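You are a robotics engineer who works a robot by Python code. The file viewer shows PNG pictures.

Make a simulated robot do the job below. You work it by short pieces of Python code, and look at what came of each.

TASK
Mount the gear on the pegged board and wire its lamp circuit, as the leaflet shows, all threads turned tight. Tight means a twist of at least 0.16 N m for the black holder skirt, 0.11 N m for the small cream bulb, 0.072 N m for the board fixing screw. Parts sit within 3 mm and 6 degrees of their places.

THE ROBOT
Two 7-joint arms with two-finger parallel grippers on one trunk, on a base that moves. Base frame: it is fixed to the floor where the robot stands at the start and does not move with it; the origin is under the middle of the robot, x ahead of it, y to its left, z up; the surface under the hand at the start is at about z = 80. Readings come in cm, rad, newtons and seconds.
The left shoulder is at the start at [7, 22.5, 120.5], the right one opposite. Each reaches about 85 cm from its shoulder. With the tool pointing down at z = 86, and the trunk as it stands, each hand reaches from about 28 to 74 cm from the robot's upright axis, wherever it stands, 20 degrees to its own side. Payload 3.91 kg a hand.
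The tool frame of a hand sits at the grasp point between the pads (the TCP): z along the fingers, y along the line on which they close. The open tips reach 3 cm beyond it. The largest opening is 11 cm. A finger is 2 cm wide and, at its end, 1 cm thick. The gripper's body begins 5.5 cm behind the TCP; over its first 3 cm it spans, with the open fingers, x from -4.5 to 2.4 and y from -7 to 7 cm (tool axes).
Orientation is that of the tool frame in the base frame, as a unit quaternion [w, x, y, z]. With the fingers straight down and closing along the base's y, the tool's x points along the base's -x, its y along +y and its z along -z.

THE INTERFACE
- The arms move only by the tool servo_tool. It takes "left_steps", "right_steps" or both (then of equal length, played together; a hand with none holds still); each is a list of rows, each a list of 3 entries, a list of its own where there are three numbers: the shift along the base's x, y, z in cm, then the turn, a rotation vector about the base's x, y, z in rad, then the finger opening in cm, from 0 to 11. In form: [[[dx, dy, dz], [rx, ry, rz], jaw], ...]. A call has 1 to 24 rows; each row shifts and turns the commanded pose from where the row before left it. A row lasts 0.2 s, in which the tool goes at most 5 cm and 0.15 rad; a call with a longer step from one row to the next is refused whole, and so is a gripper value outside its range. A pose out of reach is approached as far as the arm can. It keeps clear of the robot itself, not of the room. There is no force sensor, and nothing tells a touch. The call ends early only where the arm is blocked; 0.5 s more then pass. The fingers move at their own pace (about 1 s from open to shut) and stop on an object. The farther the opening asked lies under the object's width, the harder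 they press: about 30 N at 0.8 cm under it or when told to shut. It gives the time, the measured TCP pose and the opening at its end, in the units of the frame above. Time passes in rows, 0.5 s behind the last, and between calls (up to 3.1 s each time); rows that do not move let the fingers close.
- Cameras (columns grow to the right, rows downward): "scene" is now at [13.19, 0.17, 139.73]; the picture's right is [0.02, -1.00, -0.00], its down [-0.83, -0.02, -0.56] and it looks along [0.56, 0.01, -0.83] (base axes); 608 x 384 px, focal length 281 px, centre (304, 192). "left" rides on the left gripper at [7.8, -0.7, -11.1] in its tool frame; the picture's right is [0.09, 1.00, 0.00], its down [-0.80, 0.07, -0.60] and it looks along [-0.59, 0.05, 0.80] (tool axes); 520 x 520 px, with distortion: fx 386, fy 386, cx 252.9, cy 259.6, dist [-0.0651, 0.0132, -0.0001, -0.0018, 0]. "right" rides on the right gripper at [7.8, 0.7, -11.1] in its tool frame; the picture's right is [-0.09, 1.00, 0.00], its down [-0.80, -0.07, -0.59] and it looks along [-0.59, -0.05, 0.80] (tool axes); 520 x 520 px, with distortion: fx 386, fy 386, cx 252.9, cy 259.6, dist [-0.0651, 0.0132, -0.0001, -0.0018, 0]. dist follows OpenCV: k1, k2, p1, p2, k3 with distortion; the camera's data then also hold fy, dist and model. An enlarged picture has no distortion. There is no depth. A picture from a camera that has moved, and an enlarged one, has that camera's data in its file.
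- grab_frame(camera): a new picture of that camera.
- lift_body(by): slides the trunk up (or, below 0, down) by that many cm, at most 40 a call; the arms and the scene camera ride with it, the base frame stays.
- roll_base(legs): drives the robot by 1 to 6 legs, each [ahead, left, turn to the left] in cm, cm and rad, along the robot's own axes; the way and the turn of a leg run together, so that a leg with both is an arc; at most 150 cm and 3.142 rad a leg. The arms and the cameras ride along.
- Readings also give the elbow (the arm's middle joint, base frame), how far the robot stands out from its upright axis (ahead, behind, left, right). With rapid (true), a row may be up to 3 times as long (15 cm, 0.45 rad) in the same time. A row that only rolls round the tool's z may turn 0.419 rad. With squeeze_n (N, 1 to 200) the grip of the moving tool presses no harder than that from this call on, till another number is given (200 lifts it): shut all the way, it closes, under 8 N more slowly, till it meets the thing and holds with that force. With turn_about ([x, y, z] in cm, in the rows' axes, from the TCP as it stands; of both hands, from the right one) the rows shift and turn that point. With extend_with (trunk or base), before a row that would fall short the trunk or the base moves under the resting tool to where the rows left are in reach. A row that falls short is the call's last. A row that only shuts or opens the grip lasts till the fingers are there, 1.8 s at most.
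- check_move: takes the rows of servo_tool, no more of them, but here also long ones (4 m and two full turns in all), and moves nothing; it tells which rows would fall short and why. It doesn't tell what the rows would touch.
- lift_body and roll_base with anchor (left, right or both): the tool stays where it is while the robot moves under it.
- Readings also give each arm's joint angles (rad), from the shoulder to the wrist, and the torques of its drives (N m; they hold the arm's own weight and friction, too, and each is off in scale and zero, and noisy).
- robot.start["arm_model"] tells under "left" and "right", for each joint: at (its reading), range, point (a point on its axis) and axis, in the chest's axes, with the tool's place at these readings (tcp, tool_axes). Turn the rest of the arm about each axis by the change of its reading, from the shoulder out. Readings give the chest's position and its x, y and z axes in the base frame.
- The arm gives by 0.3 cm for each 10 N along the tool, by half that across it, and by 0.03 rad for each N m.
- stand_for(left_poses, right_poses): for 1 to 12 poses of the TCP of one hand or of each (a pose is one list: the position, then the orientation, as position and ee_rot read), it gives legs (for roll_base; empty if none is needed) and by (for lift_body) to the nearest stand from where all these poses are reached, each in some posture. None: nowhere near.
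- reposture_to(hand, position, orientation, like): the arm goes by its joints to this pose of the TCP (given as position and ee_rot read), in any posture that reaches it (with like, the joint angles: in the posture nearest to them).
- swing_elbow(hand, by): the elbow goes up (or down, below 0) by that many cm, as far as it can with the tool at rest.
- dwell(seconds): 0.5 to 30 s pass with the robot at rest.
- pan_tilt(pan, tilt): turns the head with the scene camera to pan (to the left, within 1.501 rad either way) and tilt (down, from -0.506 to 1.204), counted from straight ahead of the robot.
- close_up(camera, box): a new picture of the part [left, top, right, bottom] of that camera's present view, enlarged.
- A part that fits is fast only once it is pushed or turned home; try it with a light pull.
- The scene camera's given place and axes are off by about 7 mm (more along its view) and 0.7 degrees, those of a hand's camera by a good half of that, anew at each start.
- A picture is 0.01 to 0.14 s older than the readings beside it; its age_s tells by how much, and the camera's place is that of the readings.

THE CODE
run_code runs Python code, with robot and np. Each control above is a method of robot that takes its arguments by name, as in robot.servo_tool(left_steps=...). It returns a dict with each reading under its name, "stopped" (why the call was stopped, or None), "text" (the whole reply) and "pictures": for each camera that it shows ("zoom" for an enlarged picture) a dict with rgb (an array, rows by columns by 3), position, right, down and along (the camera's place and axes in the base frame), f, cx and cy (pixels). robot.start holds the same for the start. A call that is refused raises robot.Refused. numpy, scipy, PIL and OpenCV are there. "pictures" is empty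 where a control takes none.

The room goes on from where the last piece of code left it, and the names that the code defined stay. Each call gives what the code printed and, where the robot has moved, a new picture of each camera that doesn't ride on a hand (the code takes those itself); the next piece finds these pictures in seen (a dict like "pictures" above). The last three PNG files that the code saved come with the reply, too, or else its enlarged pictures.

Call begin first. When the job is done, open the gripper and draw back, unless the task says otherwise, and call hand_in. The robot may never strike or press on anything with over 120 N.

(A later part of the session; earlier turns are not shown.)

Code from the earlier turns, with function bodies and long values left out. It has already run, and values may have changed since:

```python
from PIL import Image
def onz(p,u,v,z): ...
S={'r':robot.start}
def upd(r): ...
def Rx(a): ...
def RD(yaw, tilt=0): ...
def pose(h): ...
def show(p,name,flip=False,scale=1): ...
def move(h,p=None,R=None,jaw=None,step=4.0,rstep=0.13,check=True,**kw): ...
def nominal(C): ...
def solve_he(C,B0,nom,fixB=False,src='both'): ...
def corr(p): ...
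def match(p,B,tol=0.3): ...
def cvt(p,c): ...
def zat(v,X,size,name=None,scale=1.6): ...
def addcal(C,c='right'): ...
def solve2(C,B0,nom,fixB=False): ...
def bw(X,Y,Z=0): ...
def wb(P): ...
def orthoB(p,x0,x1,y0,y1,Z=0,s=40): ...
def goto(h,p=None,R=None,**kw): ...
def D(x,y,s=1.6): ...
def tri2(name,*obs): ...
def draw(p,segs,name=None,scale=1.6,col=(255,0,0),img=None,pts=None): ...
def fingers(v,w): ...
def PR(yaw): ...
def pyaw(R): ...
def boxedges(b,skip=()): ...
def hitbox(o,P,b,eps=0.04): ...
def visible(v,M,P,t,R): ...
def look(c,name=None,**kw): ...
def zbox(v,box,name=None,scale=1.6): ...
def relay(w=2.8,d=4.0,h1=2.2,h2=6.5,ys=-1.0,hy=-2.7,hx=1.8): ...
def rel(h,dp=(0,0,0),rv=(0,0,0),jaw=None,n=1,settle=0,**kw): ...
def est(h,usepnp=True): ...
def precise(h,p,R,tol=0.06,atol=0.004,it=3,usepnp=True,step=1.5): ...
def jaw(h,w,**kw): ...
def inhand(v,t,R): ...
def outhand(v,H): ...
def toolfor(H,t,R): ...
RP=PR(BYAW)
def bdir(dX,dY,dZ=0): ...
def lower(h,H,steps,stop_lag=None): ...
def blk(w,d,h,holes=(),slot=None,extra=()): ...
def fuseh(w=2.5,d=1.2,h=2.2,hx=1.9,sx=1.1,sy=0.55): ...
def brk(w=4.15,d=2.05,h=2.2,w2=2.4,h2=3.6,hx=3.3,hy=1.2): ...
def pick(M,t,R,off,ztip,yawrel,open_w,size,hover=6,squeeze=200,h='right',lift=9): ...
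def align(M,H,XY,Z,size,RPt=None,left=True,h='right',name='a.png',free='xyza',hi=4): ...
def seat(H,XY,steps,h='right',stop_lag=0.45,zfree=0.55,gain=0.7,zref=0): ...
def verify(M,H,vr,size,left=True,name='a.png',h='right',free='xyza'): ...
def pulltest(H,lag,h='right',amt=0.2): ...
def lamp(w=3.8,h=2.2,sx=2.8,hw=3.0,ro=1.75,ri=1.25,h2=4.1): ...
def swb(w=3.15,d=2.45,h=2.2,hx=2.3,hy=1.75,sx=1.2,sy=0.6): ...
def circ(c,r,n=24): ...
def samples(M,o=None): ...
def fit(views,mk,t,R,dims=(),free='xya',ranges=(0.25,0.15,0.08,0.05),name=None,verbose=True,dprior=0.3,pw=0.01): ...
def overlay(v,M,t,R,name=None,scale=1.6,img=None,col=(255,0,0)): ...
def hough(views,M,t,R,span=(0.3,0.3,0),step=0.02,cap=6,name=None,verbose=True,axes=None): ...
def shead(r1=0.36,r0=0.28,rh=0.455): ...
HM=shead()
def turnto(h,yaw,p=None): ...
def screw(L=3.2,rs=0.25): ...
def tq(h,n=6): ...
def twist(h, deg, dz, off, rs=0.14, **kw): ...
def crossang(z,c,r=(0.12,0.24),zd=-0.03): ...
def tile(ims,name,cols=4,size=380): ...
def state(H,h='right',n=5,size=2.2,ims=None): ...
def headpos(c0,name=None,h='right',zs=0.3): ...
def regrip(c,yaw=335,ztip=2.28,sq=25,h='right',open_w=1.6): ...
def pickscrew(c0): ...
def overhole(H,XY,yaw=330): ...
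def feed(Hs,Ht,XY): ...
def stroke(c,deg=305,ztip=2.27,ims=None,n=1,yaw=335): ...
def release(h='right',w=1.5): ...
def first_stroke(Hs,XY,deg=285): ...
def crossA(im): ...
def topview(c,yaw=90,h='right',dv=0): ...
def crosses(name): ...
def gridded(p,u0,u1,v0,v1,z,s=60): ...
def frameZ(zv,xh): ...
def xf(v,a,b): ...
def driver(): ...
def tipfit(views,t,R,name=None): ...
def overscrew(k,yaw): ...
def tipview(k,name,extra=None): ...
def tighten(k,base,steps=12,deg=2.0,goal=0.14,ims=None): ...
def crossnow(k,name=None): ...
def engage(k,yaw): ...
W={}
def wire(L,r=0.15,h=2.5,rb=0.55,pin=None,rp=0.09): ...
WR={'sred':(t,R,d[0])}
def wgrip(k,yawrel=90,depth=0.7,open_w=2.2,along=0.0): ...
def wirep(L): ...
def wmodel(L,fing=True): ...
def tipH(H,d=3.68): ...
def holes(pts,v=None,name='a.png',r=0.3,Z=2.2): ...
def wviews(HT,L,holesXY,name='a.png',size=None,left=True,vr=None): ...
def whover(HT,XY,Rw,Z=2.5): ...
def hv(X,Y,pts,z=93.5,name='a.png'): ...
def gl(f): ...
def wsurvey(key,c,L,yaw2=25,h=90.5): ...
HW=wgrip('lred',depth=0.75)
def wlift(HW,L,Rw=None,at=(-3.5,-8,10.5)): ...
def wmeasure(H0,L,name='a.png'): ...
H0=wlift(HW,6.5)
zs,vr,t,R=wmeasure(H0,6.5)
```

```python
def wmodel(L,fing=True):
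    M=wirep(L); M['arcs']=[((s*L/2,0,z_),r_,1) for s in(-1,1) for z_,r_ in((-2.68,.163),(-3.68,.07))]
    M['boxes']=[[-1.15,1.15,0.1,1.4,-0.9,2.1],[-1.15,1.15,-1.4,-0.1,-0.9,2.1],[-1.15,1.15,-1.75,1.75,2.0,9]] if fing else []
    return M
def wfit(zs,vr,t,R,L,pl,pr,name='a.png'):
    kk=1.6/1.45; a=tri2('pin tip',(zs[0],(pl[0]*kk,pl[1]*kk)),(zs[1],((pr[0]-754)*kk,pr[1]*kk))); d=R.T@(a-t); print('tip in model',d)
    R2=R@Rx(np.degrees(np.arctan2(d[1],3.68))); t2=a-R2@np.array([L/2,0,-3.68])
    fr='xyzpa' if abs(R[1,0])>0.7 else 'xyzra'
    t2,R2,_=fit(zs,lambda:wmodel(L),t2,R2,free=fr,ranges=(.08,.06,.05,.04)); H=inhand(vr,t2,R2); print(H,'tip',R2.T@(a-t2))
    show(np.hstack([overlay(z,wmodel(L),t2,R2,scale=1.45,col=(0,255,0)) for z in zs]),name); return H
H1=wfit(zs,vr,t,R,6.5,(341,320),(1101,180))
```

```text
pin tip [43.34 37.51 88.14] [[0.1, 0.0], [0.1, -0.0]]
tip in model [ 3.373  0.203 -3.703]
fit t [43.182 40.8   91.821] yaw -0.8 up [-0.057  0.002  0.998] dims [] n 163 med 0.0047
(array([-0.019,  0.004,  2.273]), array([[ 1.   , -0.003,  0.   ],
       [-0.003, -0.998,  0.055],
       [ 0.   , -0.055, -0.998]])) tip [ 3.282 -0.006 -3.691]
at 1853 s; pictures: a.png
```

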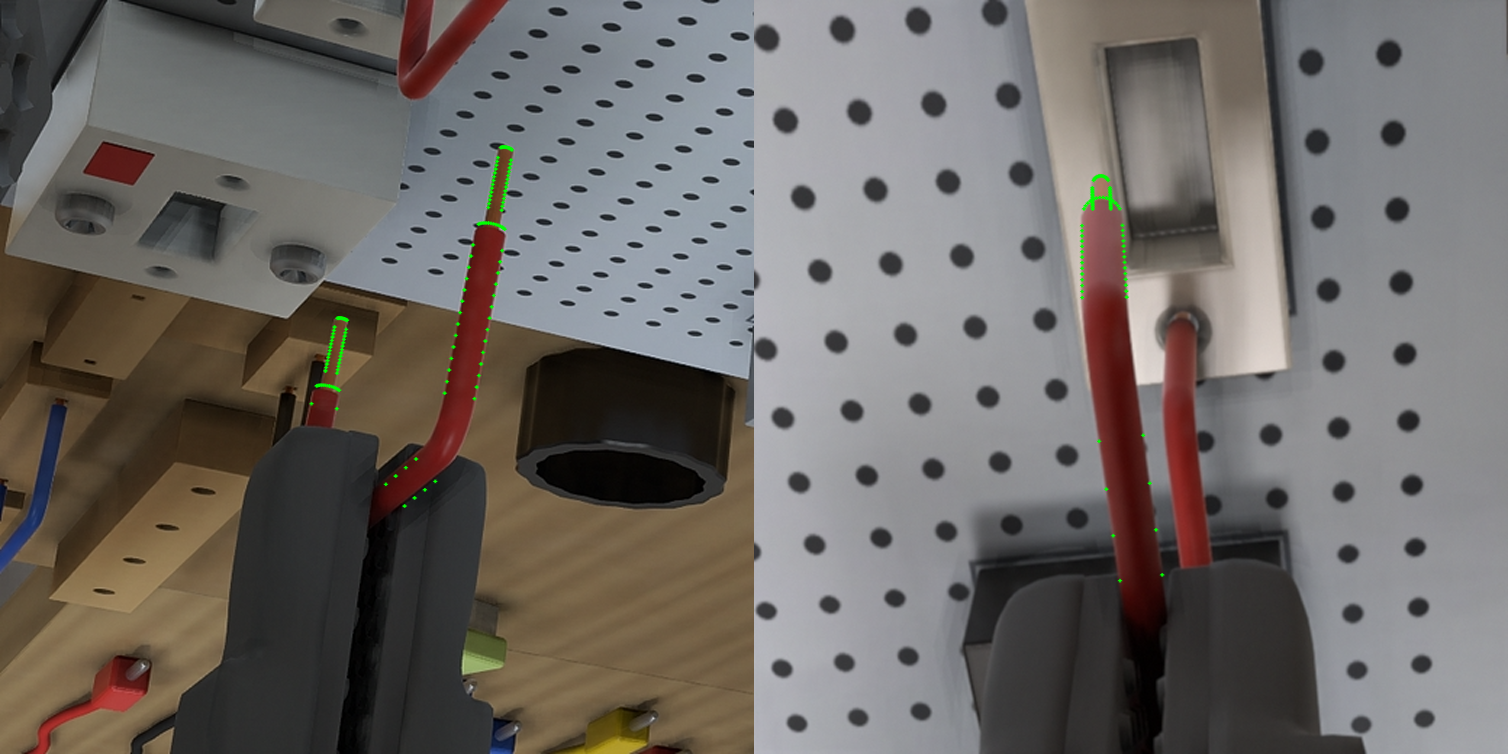

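```python
HT=tipH(H1); move('left',[41,56,97],RD(-68,34),jaw=11)
v=whover(HT,(3.95,-8.0),RP); zs,vr=wviews(HT,6.5,[(0.7,-8),(7.2,-8)])
```

```text
right precise err [0.061 0.101 0.039] [ 0.     0.003 -0.003] pnp True it 1
right precise err [ 0.026 -0.029  0.02 ] [-0.001  0.003  0.002] pnp True it 3
tips [ 0.665 -8.     2.483] [ 7.165 -8.014  2.476] up [-0.003 -0.001]
at 1859 s; pictures: scene, a.png
```

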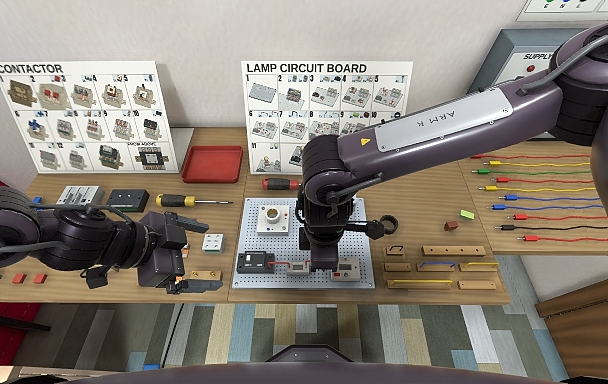

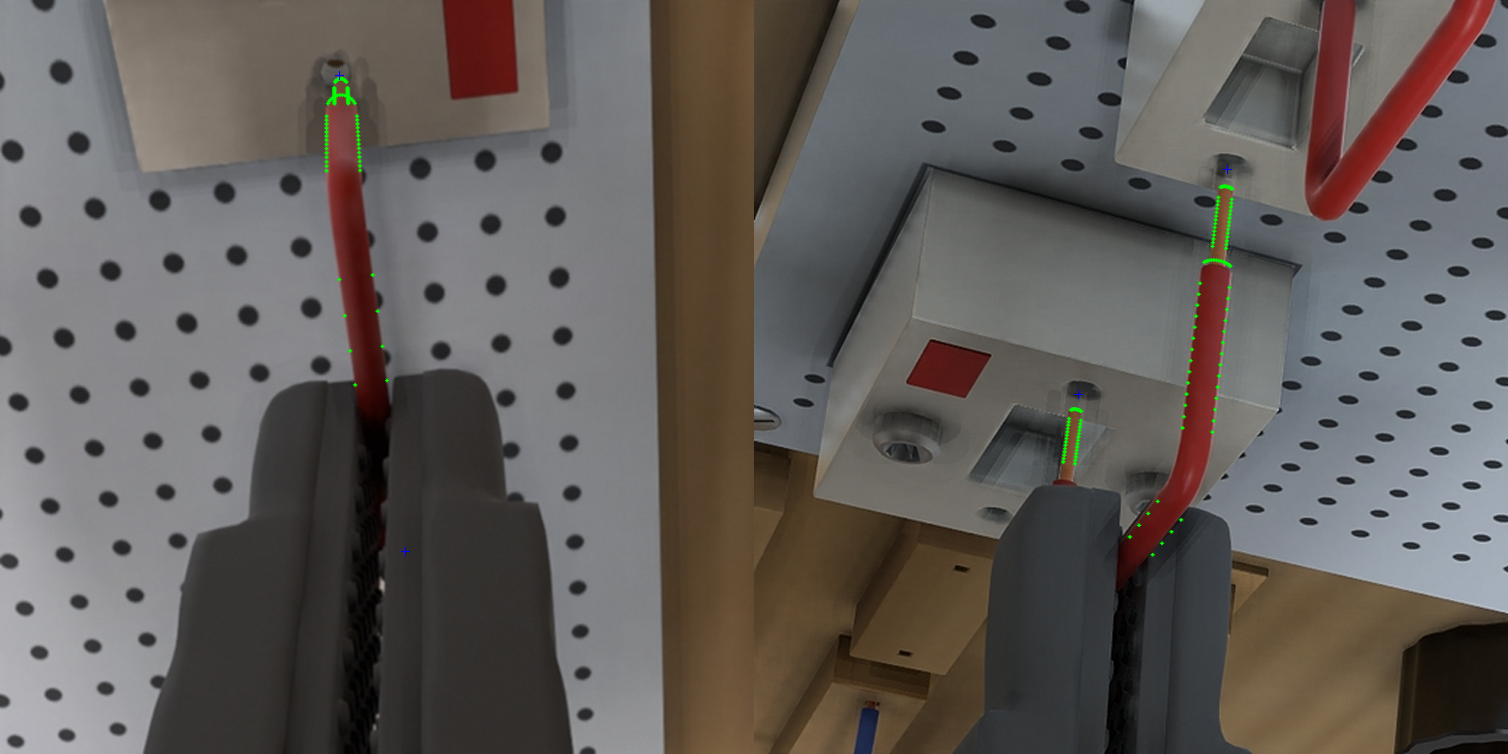

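```python
def wseat(HT,XY,L,hs):
    v,lag=seat(HT,XY,[0.2,0.2,0.2,0.2,0.2,0.15,0.15,0.1,0.1,0.1,0.1,0.1],gain=0.6,zfree=2.1,stop_lag=0.3)
    z=wb(outhand(v,HT)[0])[2]; d=None
    if z<1.3: d=pulltest(HT,lag,amt=0.15)
    wviews(HT,L,hs); return z,lag,d
print(wseat(HT,(3.95,-8),6.5,[(0.7,-8),(7.2,-8)]))
```

```text
cmd 2.28 at [ 3.948 -8.005  2.235] yaw -0.15 up [-0.003 -0.001] lag -0.04 pnp True w 0.2 tq [14.0, 0.83, 6.46, 1.73]
cmd 2.08 at [ 3.919 -7.942  2.085] yaw -0.17 up [-0.003 -0.001] lag 0.01 pnp True w 0.2 tq [13.69, 0.47, 6.48, 1.48]
cmd 1.88 at [ 3.94  -7.963  1.857] yaw -0.15 up [-0.003 -0.001] lag -0.02 pnp True w 0.2 tq [13.79, 0.71, 6.52, 1.65]
cmd 1.68 at [ 3.954 -7.964  1.686] yaw -0.14 up [-0.003 -0.001] lag 0.01 pnp True w 0.2 tq [13.7, 0.43, 6.51, 1.48]
cmd 1.48 at [ 3.976 -7.97   1.447] yaw -0.12 up [-0.003 -0.001] lag -0.03 pnp True w 0.2 tq [14.03, 1.18, 6.53, 1.77]
cmd 1.33 at [ 3.99  -7.97   1.385] yaw -0.13 up [-0.003 -0.001] lag 0.06 pnp True w 0.2 tq [13.79, 0.73, 6.29, 1.52]
cmd 1.18 at [ 3.937 -7.928  1.165] yaw -0.13 up [-0.003 -0.002] lag -0.01 pnp True w 0.2 tq [13.2, 0.68, 6.0, 1.96]
cmd 1.08 at [ 3.923 -7.915  1.155] yaw -0.13 up [-0.003 -0.002] lag 0.08 pnp True w 0.2 tq [13.09, 0.68, 5.86, 2.0]
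cmd 0.98 at [ 3.923 -7.914  1.154] yaw -0.13 up [-0.004 -0.002] lag 0.17 pnp True w 0.2 tq [12.73, 0.5, 5.41, 1.65]
cmd 0.88 at [ 3.923 -7.914  1.154] yaw -0.14 up [-0.004 -0.001] lag 0.27 pnp True w 0.2 tq [12.37, 0.51, 4.78, 1.76]
cmd 0.78 at [ 3.923 -7.913  1.151] yaw -0.13 up [-0.004 -0.001] lag 0.37 pnp True w 0.2 tq [11.41, 0.44, 4.32, 1.51]
pull: moved 0.006
tips [ 0.673 -7.907  1.162] [ 7.173 -7.922  1.148] up [-0.003 -0.002]
(np.float64(1.1510404490555002), np.float64(0.3713907866800785), np.float64(0.0055317007923889605))
at 1867 s; pictures: scene, a.png
```

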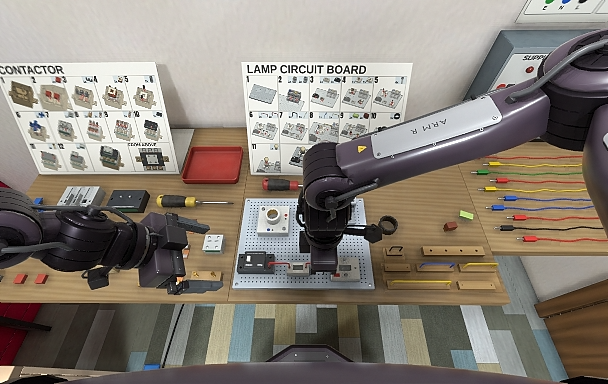

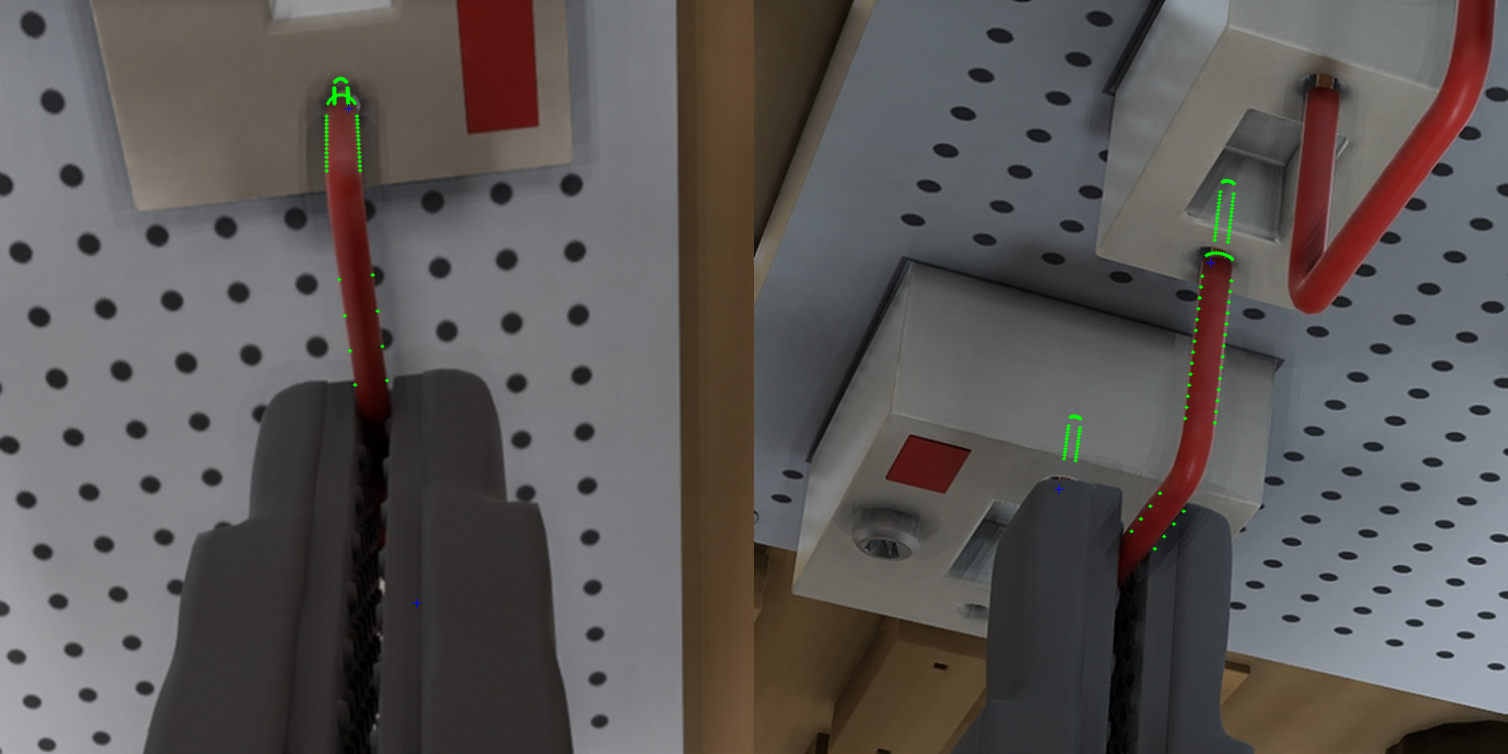

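```python
def wrelease(w=1.6):
    jaw('right',w); rel('right',[0,0,2],n=3); rel('right',[0,0,6],n=2,settle=1)
wrelease()
zs=wsurvey('blk',(47.75,15.32),2.4)
r_=robot.close_up(camera='scene',box=[275,105,345,145]); Image.fromarray(r_['pictures']['zoom']['rgb']).resize((1400,800),Image.BICUBIC).save('b.png')
r_=robot.close_up(camera='scene',box=[280,140,390,178]); Image.fromarray(r_['pictures']['zoom']['rgb']).resize((1650,570),Image.BICUBIC).save('c.png')
```

```text
width 1.6
pnp n 111 rms 0.1 d [ 0.029  0.041  0.082  0.    -0.001 -0.   ]
right tool [48.527 15.691 90.565] yaw 24.68 z [-0.001 -0.003 -1.   ] w 9.04
pnp n 64 rms 0.09 d [-0.005 -0.03  -0.014 -0.    -0.     0.   ]
right tool [47.746 15.589 90.538] yaw 89.4 z [-0.005  0.001 -1.   ] w 9.04
hough [47.72 15.32 83.86] shift [-0.03  0.    0.  ] score 0.51
fit t [47.7   15.331 83.86 ] yaw -1.48 up [-0.044  0.     0.999] dims [2.426] n 140 med 0.005
at 1876 s; pictures: scene, a.png, b.png, c.png
```

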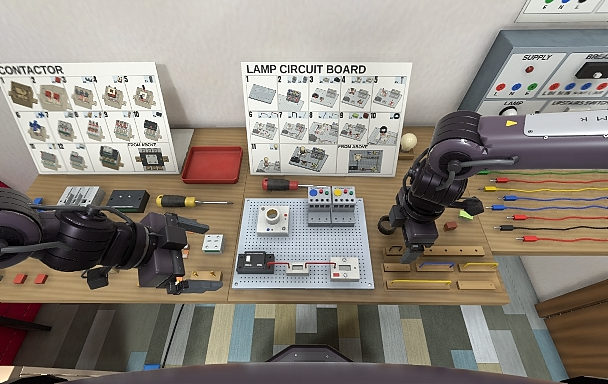

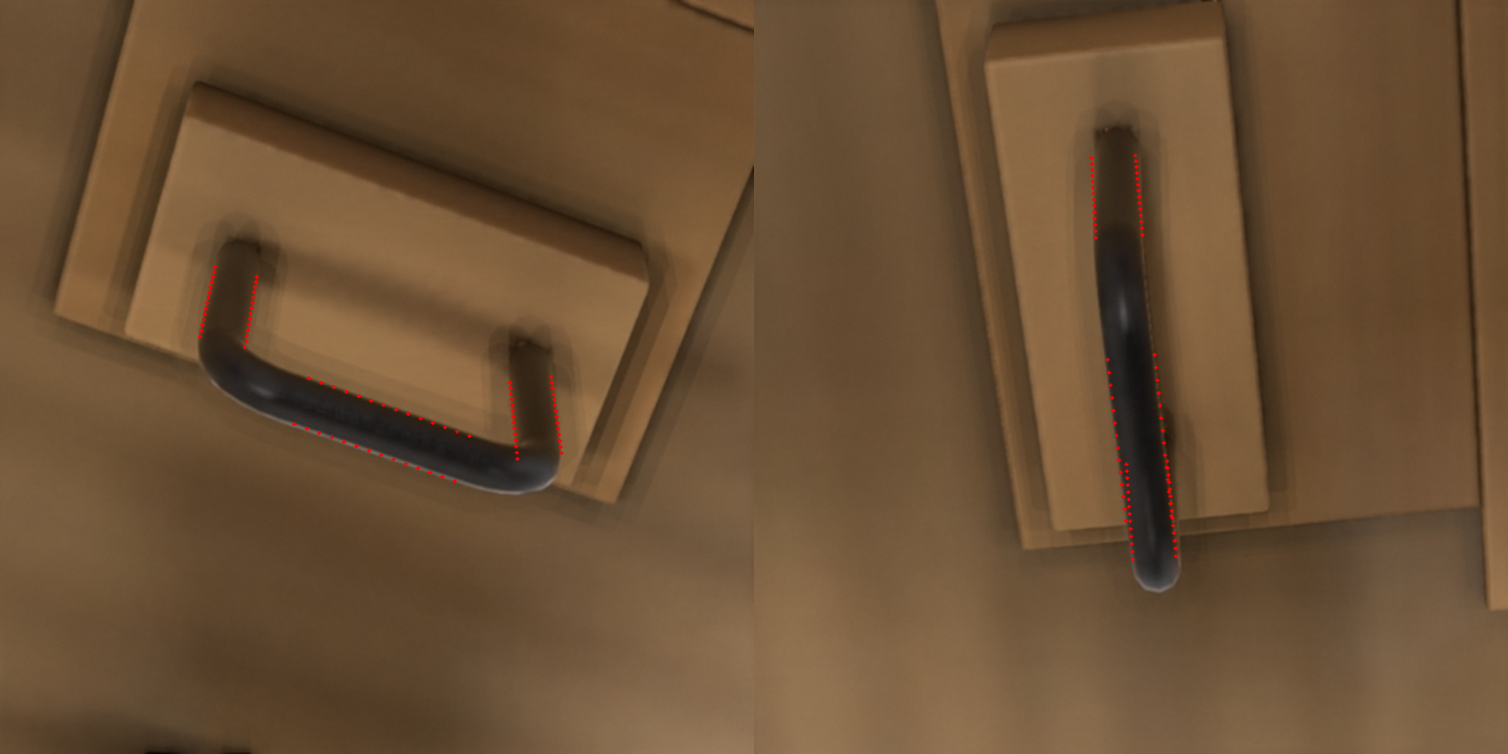

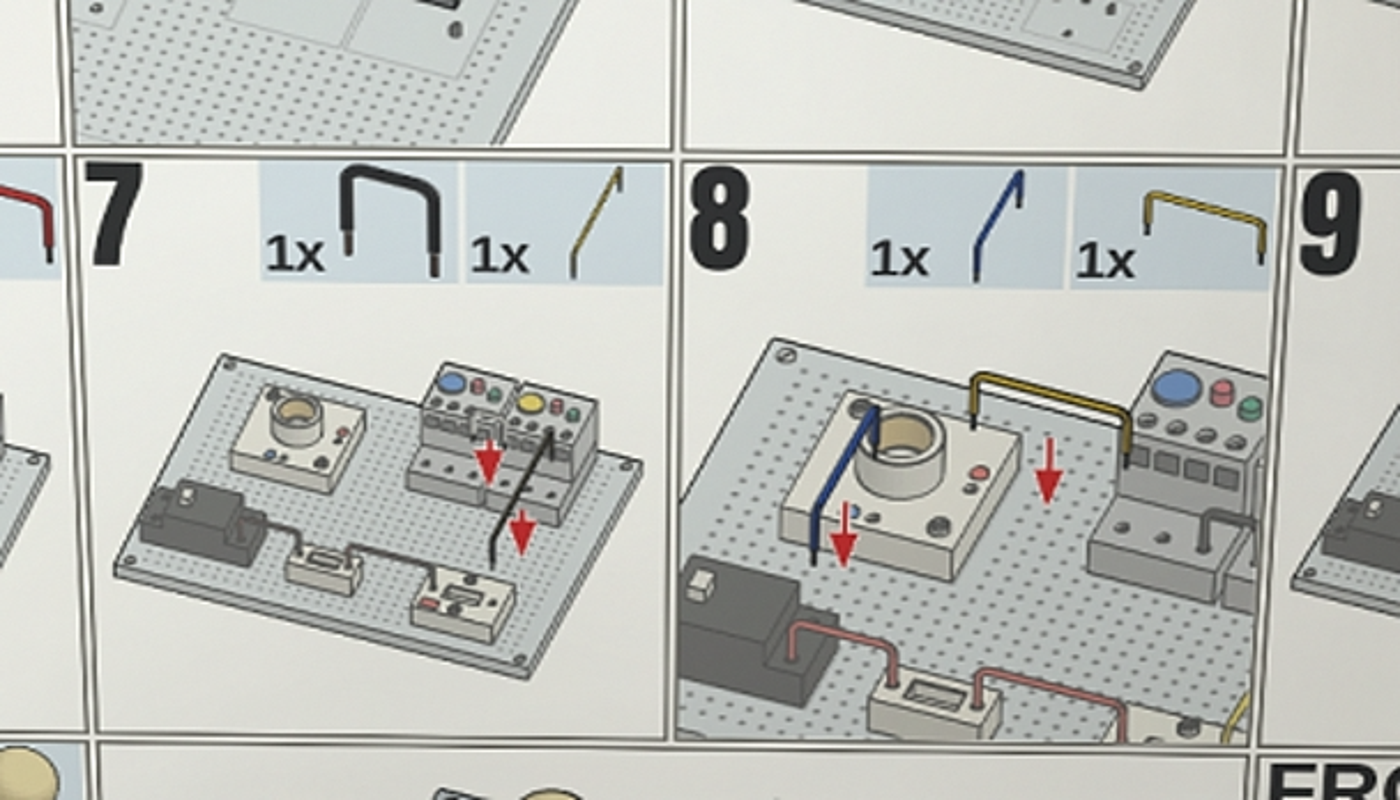

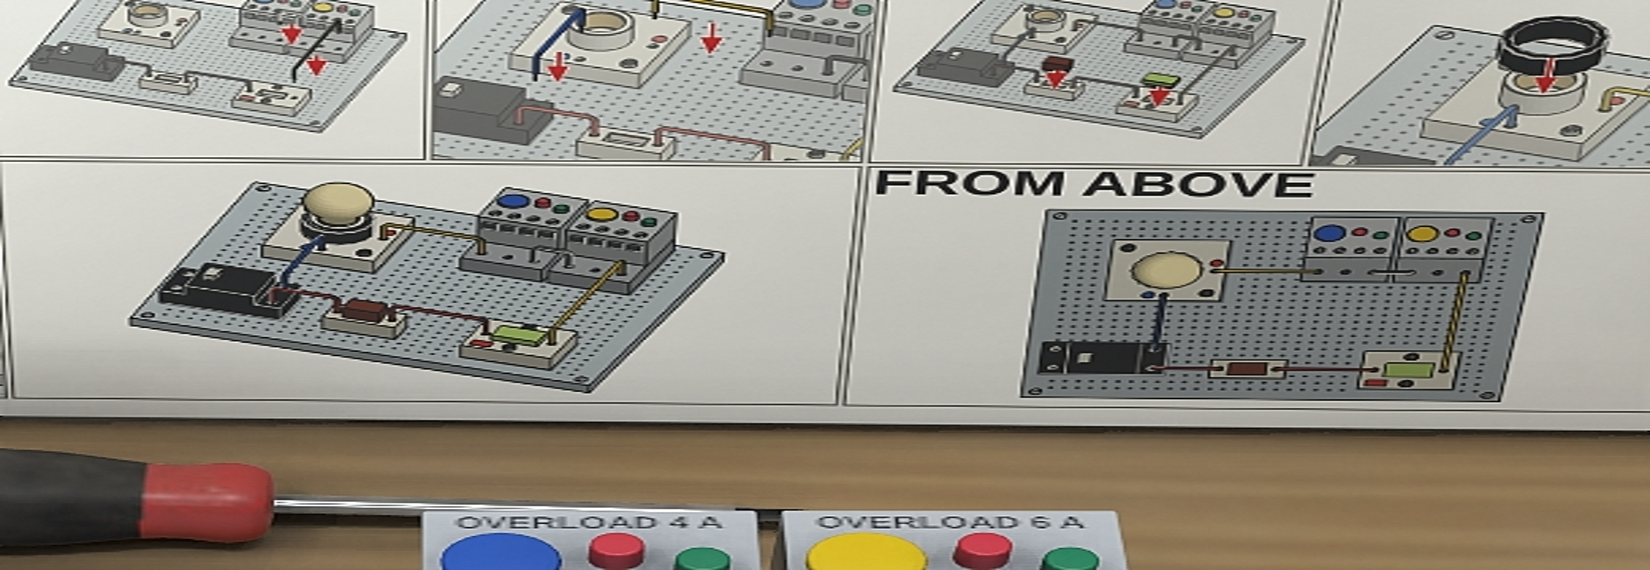

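```python
def wgrip(k,yawrel=90,depth=0.75,open_w=2.2,along=0.0,h='right'):
    t,R,L=WR[k]; Rg=RD(yawrel+pyaw(R)); g=t+R[:,0]*along-R[:,2]*[1,1,0]*1.8; zg=t[2]+3-depth
    move('right',[g[0],g[1],zg+3.5],Rg,jaw=open_w,step=3); upd(robot.dwell(seconds=0.5))
    precise('right',[g[0],g[1],zg+1.2],Rg,it=1,tol=0.06,atol=0.006,step=1)
    v=est('right'); rel('right',[0,0,zg-v['tp'][2]],n=2,settle=2)
    fr='x' if abs(R[1,0])>0.7 else 'y'
    for it in range(3):
        v=look('right',verbose=False); z=zat(v,t-[0,0,1]+R[:,0]*L*0.15,max(L+1,6))
        t=hough([z],wire(L,.163),t,R,span=(0.3,0,0) if fr=='x' else (0,0.3,0),step=0.02,verbose=False); g=t-R[:,2]*[1,1,0]*1.0
        e=(v['tR'].T@(g-v['tp']-v['tR'][:,2]*(3-depth)))[1]; print('side',round(e,3),'z',v['tp'][2].round(2),v['pnp'])
        if abs(e)<0.06 or it==2: break
        rel('right',v['tR'][:,1]*e*[1,1,0],settle=2)
    a=overlay(z,wire(L,.163),t,R,scale=1.45); H=inhand(v,t,R)
    jaw('right',0,squeeze_n=200)
    v=look('right',verbose=False); z=zat(v,t-[0,0,1]+R[:,0]*L*0.15,max(L+1,6)); b=overlay(z,wire(L,.163),t,R,scale=1.45); show(np.hstack([a,b]),'b.png')
    print(H[0]); return H
HW=wgrip('blk')
print(S['r']['right_grip_width'])
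```

```text
right precise err [-0.013  0.089  0.031] [-0.008  0.003 -0.   ] pnp False it 1
side 0.039 z 86.15 False
width 0.22
[0.037 0.083 2.286]
0.22
at 1881 s; pictures: scene, b.png
```

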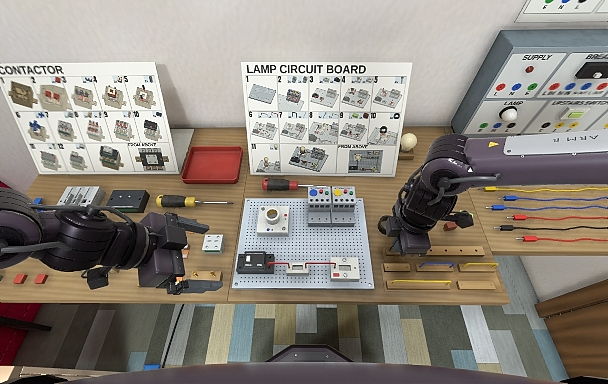

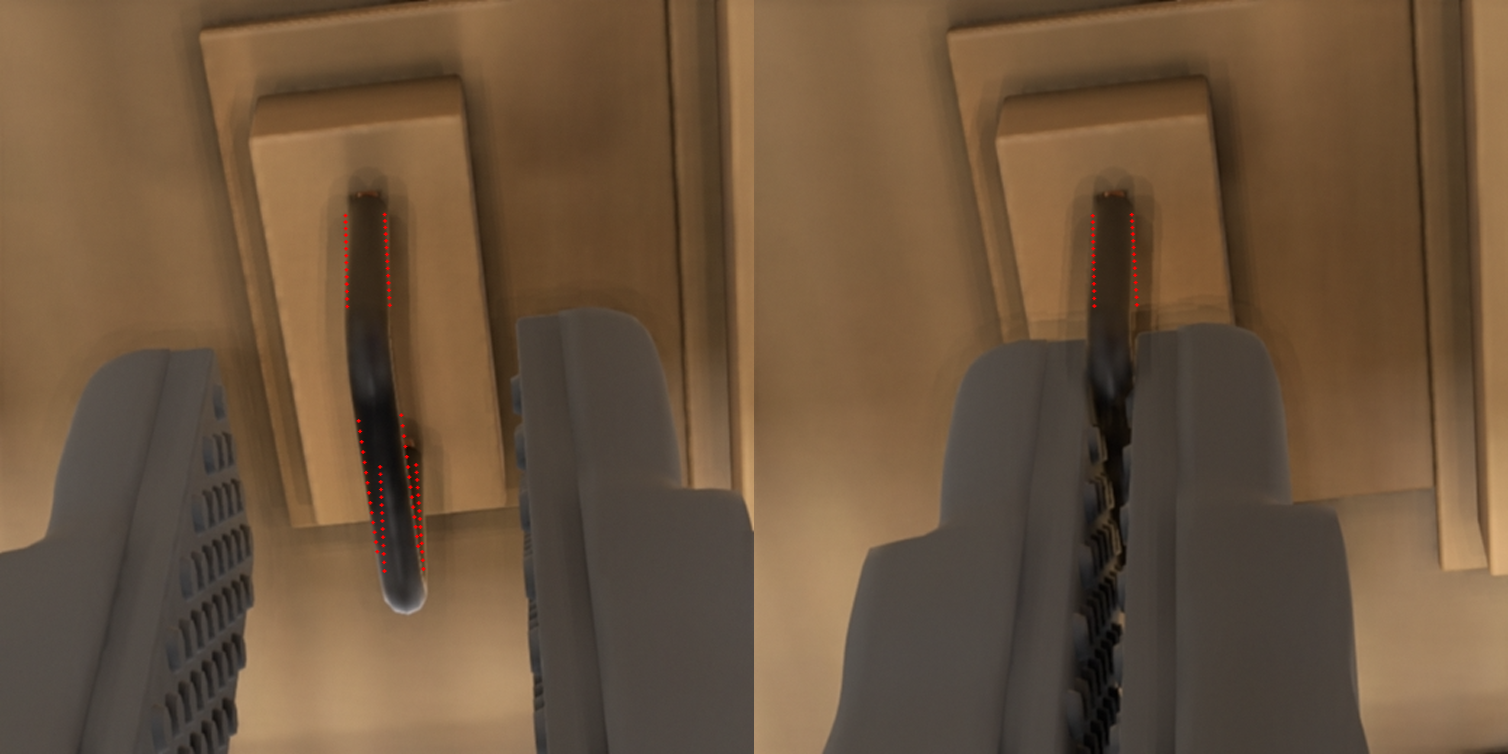

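```python
H0=wlift(HW,2.4,at=(2,-3,9.0)); zs,vr,t,R=wmeasure(H0,2.4)
show(np.hstack([overlay(z,wmodel(2.4),t,R,scale=1.45,col=(0,255,0)) for z in zs]),'a.png')
```

```text
pnp True True
at 1887 s; pictures: scene, a.png
```

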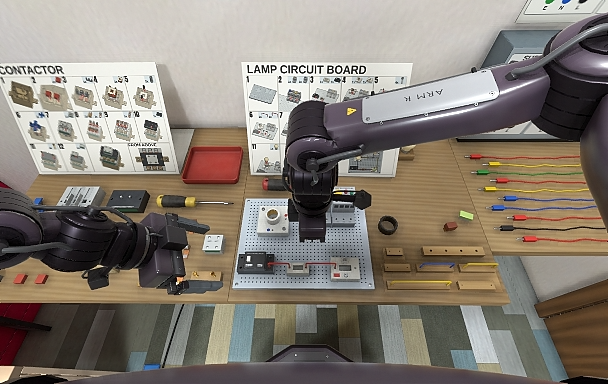

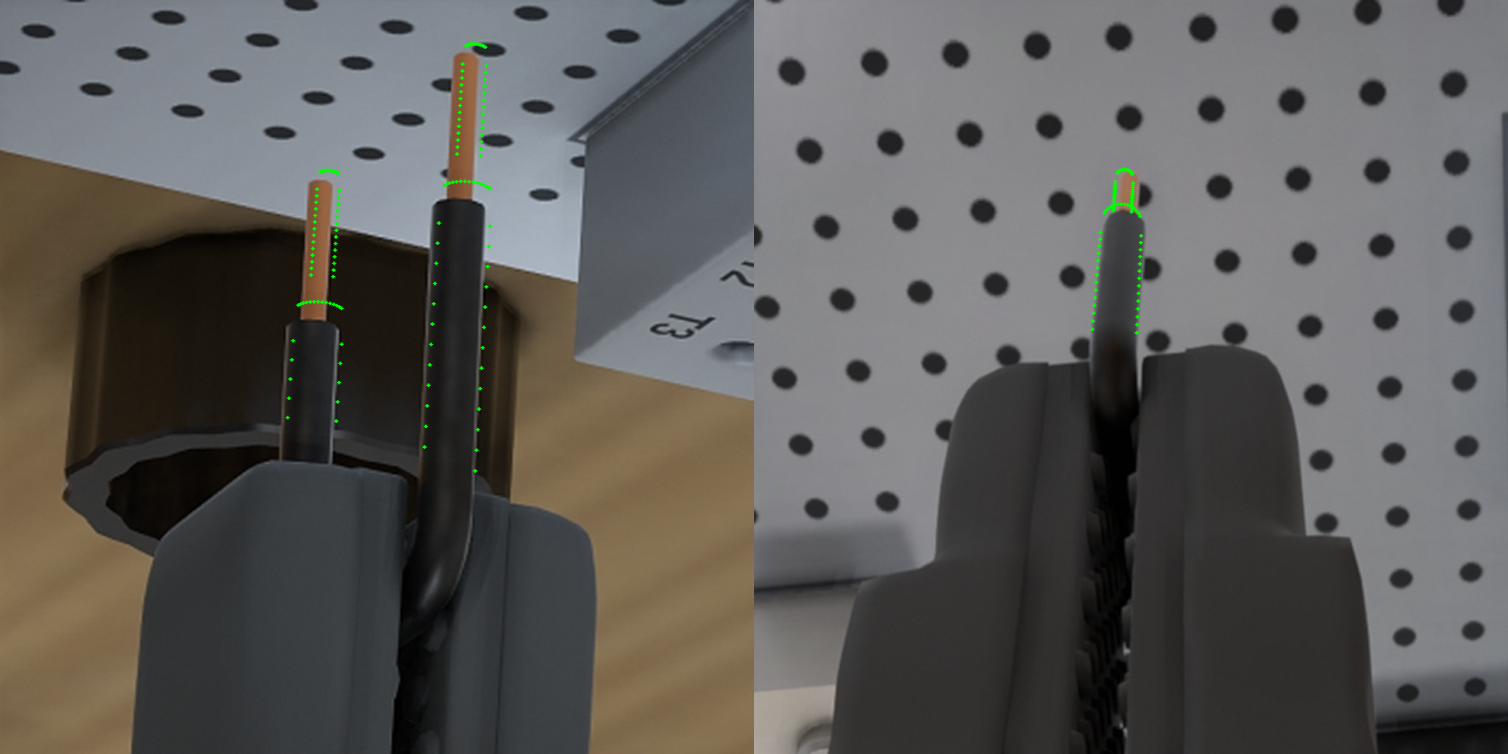

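```python
def wmodel(L,fing=True):
    M=wire(L,.163,h=2.5,pin=(2.8,3.6),rp=0.078); M['arcs']=[((s*L/2,0,z_),r_,1) for s in(-1,1) for z_,r_ in((-2.62,.163),(-3.68,.07))]
    M['boxes']=[[-1.15,1.15,0.1,1.4,-0.9,2.1],[-1.15,1.15,-1.4,-0.1,-0.9,2.1],[-1.15,1.15,-1.75,1.75,2.0,9]] if fing else []
    return M
H1=wfit(zs,vr,t,R,2.4,(321,183),(1129,178),name='b.png')
HT=tipH(H1); move('left',[46,55,96],RD(-66,34),jaw=11)
v=whover(HT,(7.0,4.5),RP); zs,vr=wviews(HT,2.4,[(5.8,4.5),(8.2,4.5)],size=6)
```

```text
pin tip [48.07 34.14 86.78] [[0.4, 0.1], [0.3, -0.1]]
tip in model [ 1.218 -0.045 -3.612]
fit t [48.15  35.357 90.462] yaw -0.7 up [0.021 0.    1.   ] dims [] n 211 med 0.0041
(array([ 0.035, -0.01 ,  2.212]), array([[ 1.   , -0.003, -0.   ],
       [-0.003, -1.   , -0.019],
       [-0.   ,  0.019, -1.   ]])) tip [ 1.219  0.011 -3.687]
right precise err [ 0.079  0.055 -0.035] [ 0.003  0.    -0.001] pnp True it 1
right precise err [0.034 0.036 0.04 ] [ 0.005 -0.001 -0.   ] pnp True it 4
tips [5.865 4.461 2.454] [8.265 4.461 2.466] up [0.001 0.005]
at 1893 s; pictures: scene, b.png, a.png
```

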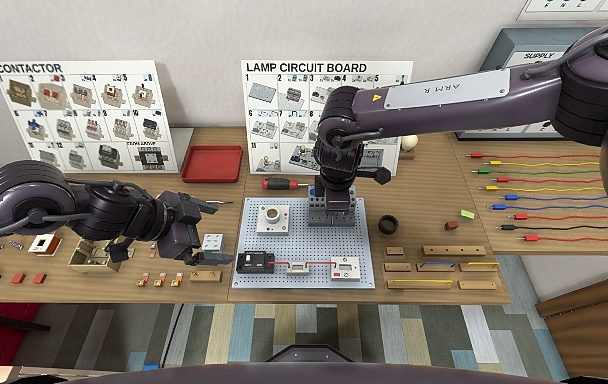

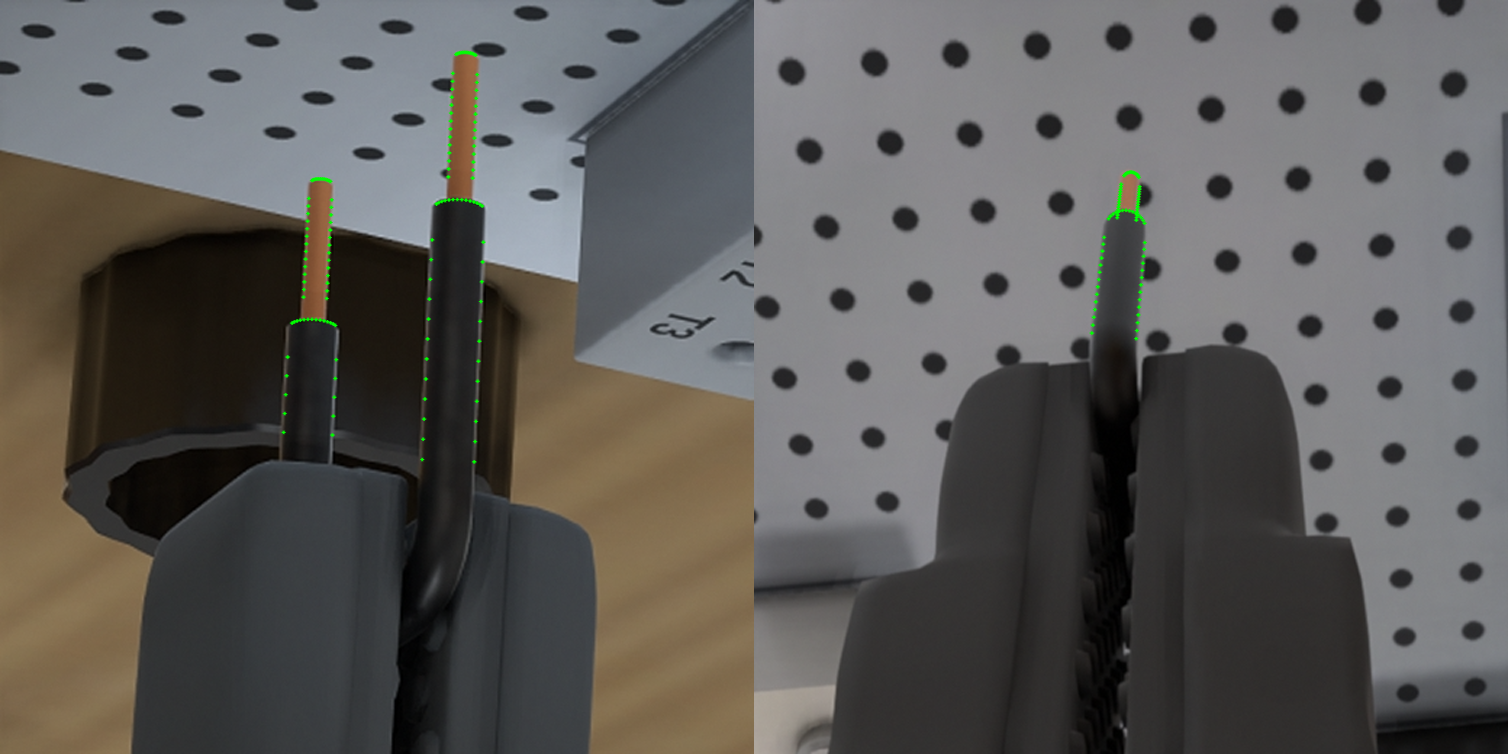

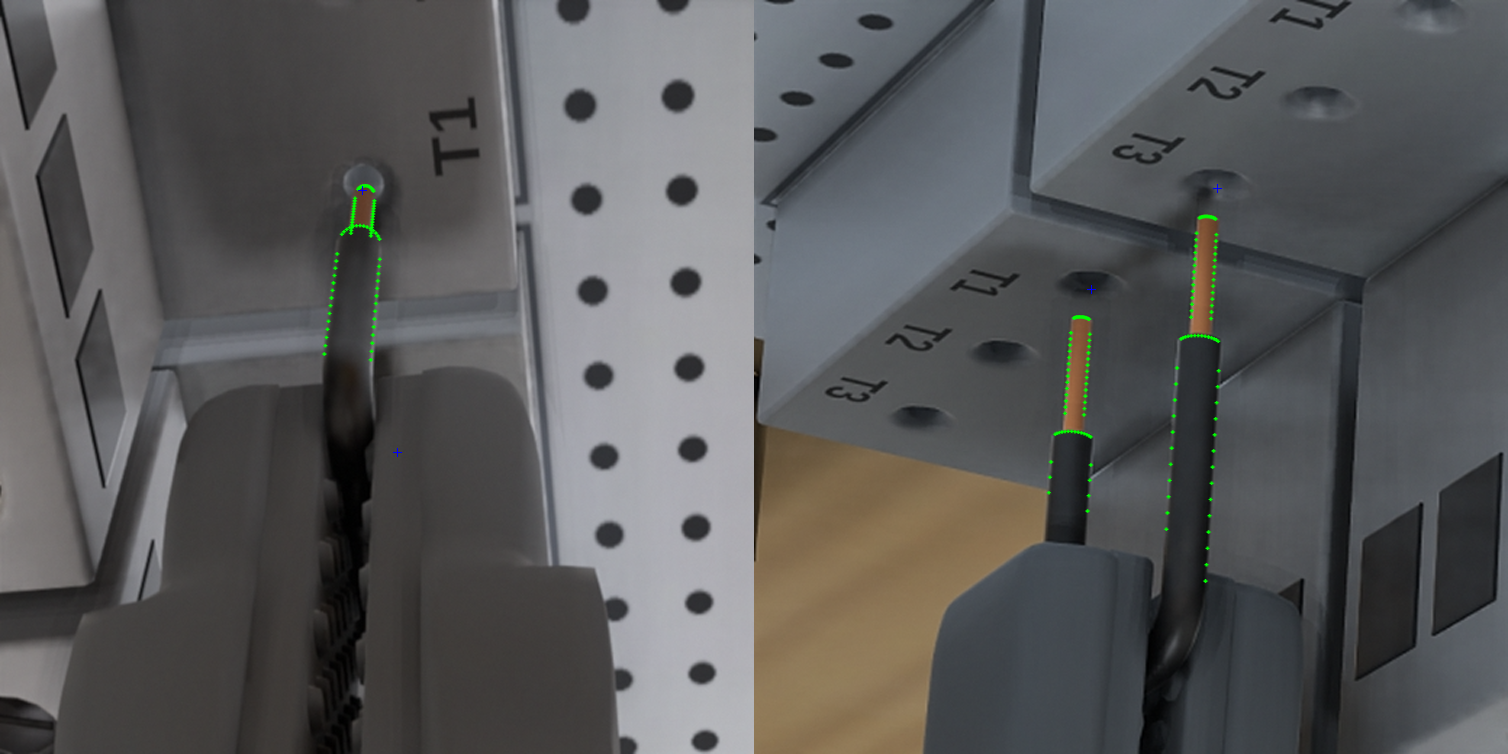

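```python
print(wseat(HT,(7.0,4.5),2.4,[(5.8,4.5),(8.2,4.5)]))
```

```text
cmd 2.26 at [7.069 4.566 2.284] yaw 0.04 up [0.001 0.005] lag 0.02 pnp True w 0.22 tq [16.37, 1.34, 6.83, 0.88]
cmd 2.06 at [6.989 4.437 2.01 ] yaw 0.02 up [0.001 0.005] lag -0.05 pnp True w 0.22 tq [16.39, 0.63, 6.9, 0.53]
cmd 1.86 at [7.    4.428 1.824] yaw 0.04 up [0.002 0.005] lag -0.04 pnp True w 0.22 tq [16.8, 0.73, 6.86, 0.72]
cmd 1.66 at [7.013 4.432 1.645] yaw 0.03 up [0.001 0.005] lag -0.02 pnp True w 0.22 tq [16.54, 0.7, 6.78, 0.48]
cmd 1.46 at [7.027 4.444 1.463] yaw 0.03 up [0.001 0.005] lag 0.0 pnp True w 0.22 tq [16.68, 0.61, 6.89, 0.59]
cmd 1.31 at [7.04  4.47  1.382] yaw 0.03 up [0.001 0.005] lag 0.07 pnp True w 0.22 tq [16.29, 0.33, 6.64, 0.4]
cmd 1.16 at [6.937 4.489 1.19 ] yaw 0.02 up [0.001 0.006] lag 0.03 pnp True w 0.22 tq [16.49, 0.98, 6.75, 0.68]
cmd 1.06 at [6.969 4.501 1.152] yaw 0.01 up [0.001 0.004] lag 0.09 pnp True w 0.22 tq [15.83, 0.69, 6.64, 0.92]
cmd 0.96 at [6.997 4.493 1.177] yaw 0.02 up [0.001 0.004] lag 0.22 pnp True w 0.22 tq [15.25, 1.01, 6.24, 0.62]
cmd 0.86 at [6.998 4.495 1.176] yaw 0.03 up [0.001 0.004] lag 0.32 pnp True w 0.22 tq [14.57, 0.57, 5.66, 0.58]
pull: moved 0.003
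tips [5.799 4.491 1.176] [8.199 4.492 1.182] up [0.002 0.002]
(np.float64(1.1757882071947703), np.float64(0.315804217961946), np.float64(0.0030202758871098467))
at 1900 s; pictures: scene, a.png
```

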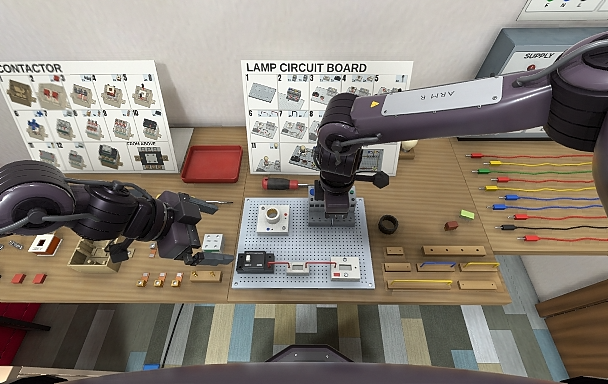

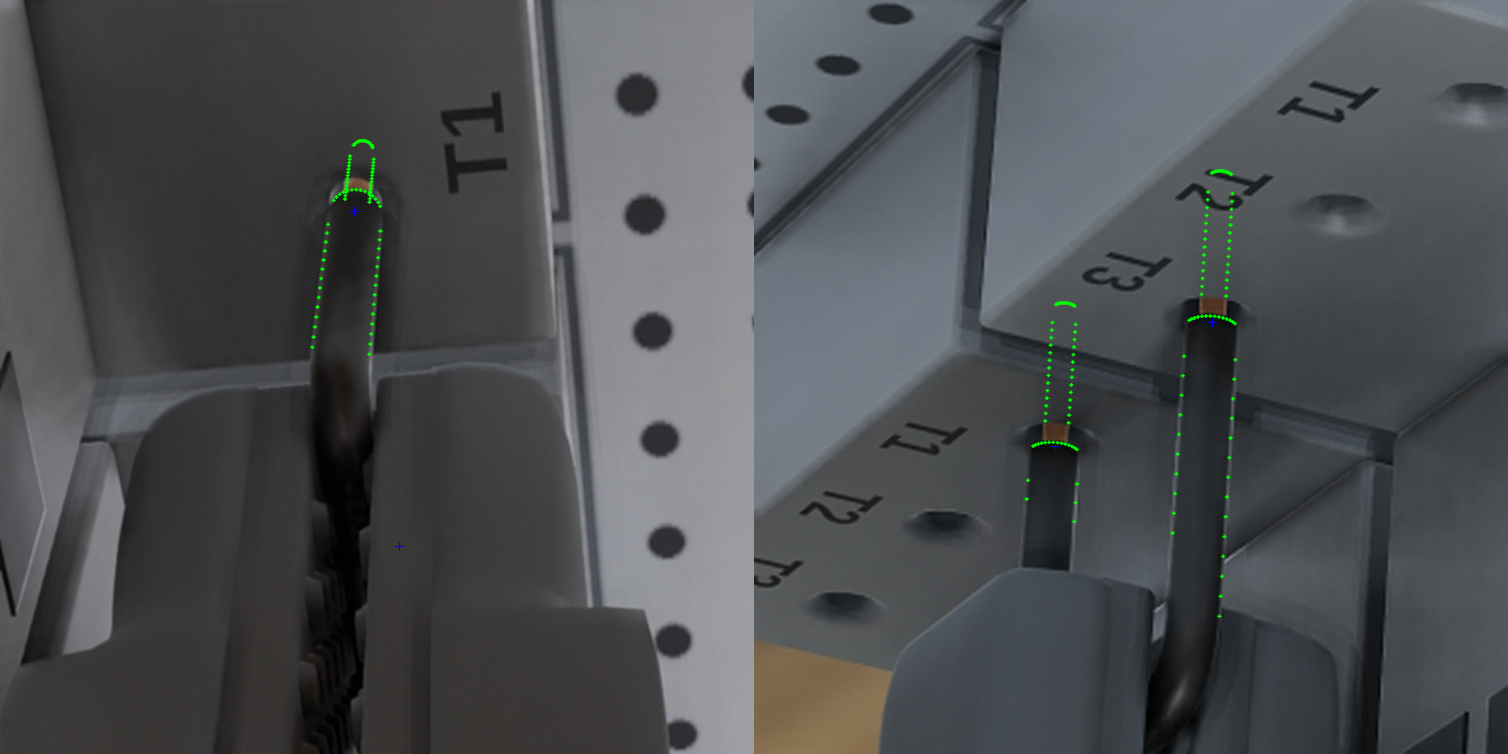

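```python
wrelease(0.8)
e1=onz(W['b'],*D(168,82),83.75); e2=onz(W['b'],*D(533,46),83.75); print(e1,e2,np.linalg.norm(e1-e2))
move('right',[48,24,95],RD(89.3))
zs=wsurvey('lyel',(e1+e2)/2,12.5,h=94)
```

```text
width 0.82
[39.562  5.498 83.75 ] [39.677 17.532 83.75 ] 12.033976806949324
pnp n 51 rms 0.12 d [ 0.054  0.046 -0.021 -0.    -0.    -0.   ]
right tool [40.34  11.896 93.978] yaw 25.07 z [ 0.005  0.001 -1.   ] w 8.97
pnp n 46 rms 0.08 d [ 0.022 -0.01  -0.005 -0.     0.    -0.   ]
right tool [39.734 11.878 93.96 ] yaw 89.14 z [-0.001  0.    -1.   ] w 8.97
hough [39.687 11.417 83.86 ] shift [ 0.068 -0.098  0.   ] score 0.63
fit t [39.655 11.45  83.86 ] yaw -0.7 up [-0.055 -0.     0.998] dims [12.571] n 99 med 0.0048
at 1911 s; pictures: scene, a.png
```

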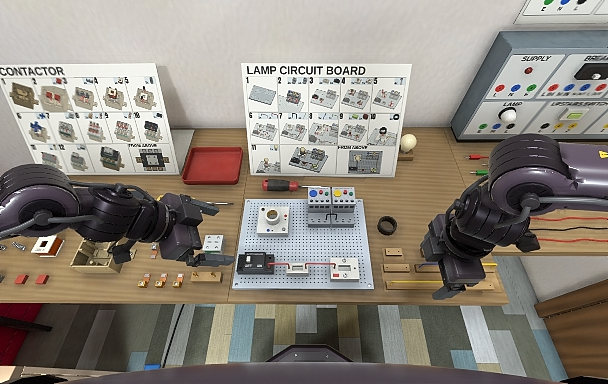

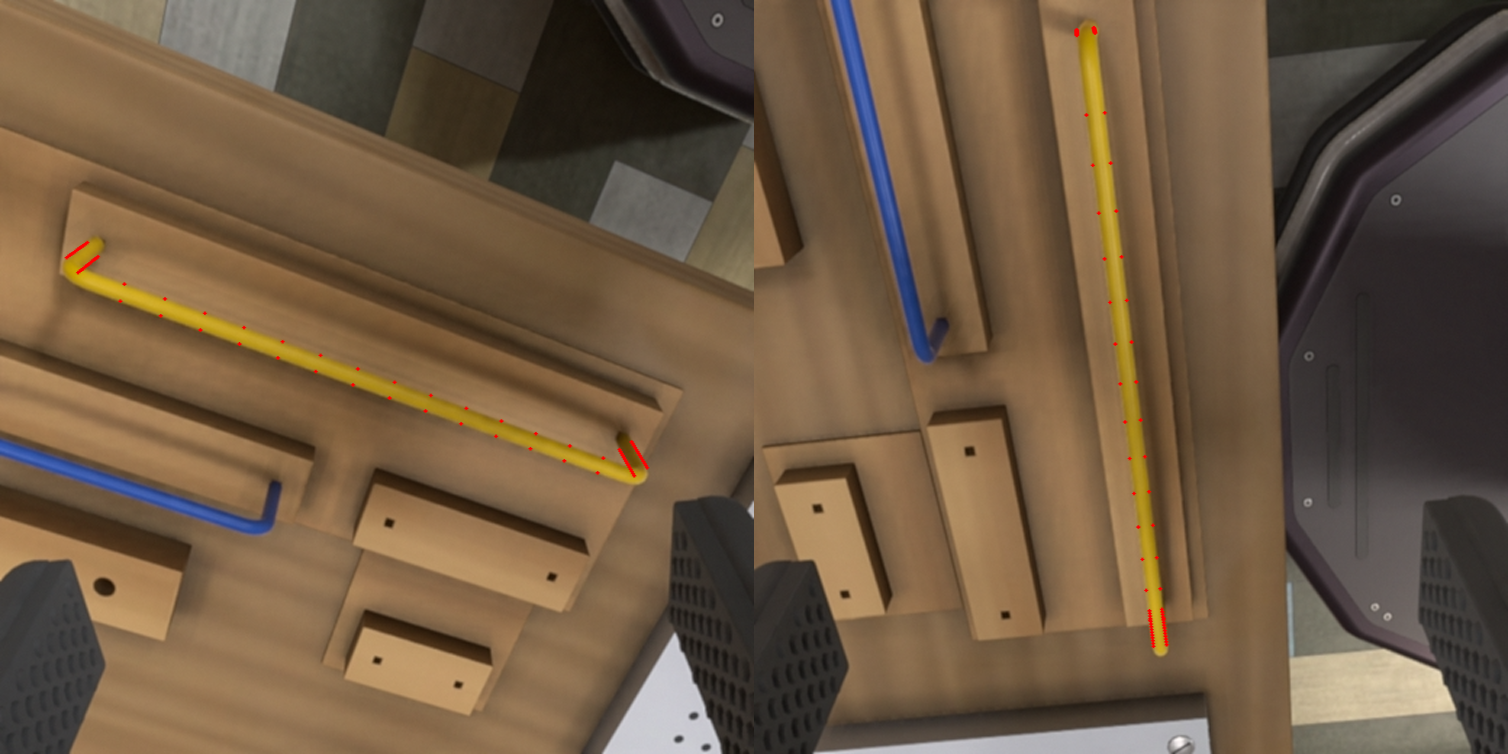

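```python
t,R,L=WR['lyel']
t_,R_,d_=fit(zs+[W['d'],W['b'],W['d1'],W['d2']],lambda l:wire(l,.163),t,R,dims=(12.5,),free='xyzpa',ranges=(.15,.1,.06,.04))
WR['lyel']=(t_,R_,12.5)
HW=wgrip('lyel')
```

```text
fit t [39.651 11.414 83.871] yaw -0.73 up [-0.048  0.     0.999] dims [12.519] n 226 med 0.0063
right precise err [-0.177  0.087  0.095] [0.002 0.001 0.002] pnp False it 1
side 0.11 z 86.08 False
side 0.13 z 86.1 False
side -0.096 z 86.16 False
width 0.2
[-0.022 -0.048  2.289]
at 1918 s; pictures: scene, b.png
```

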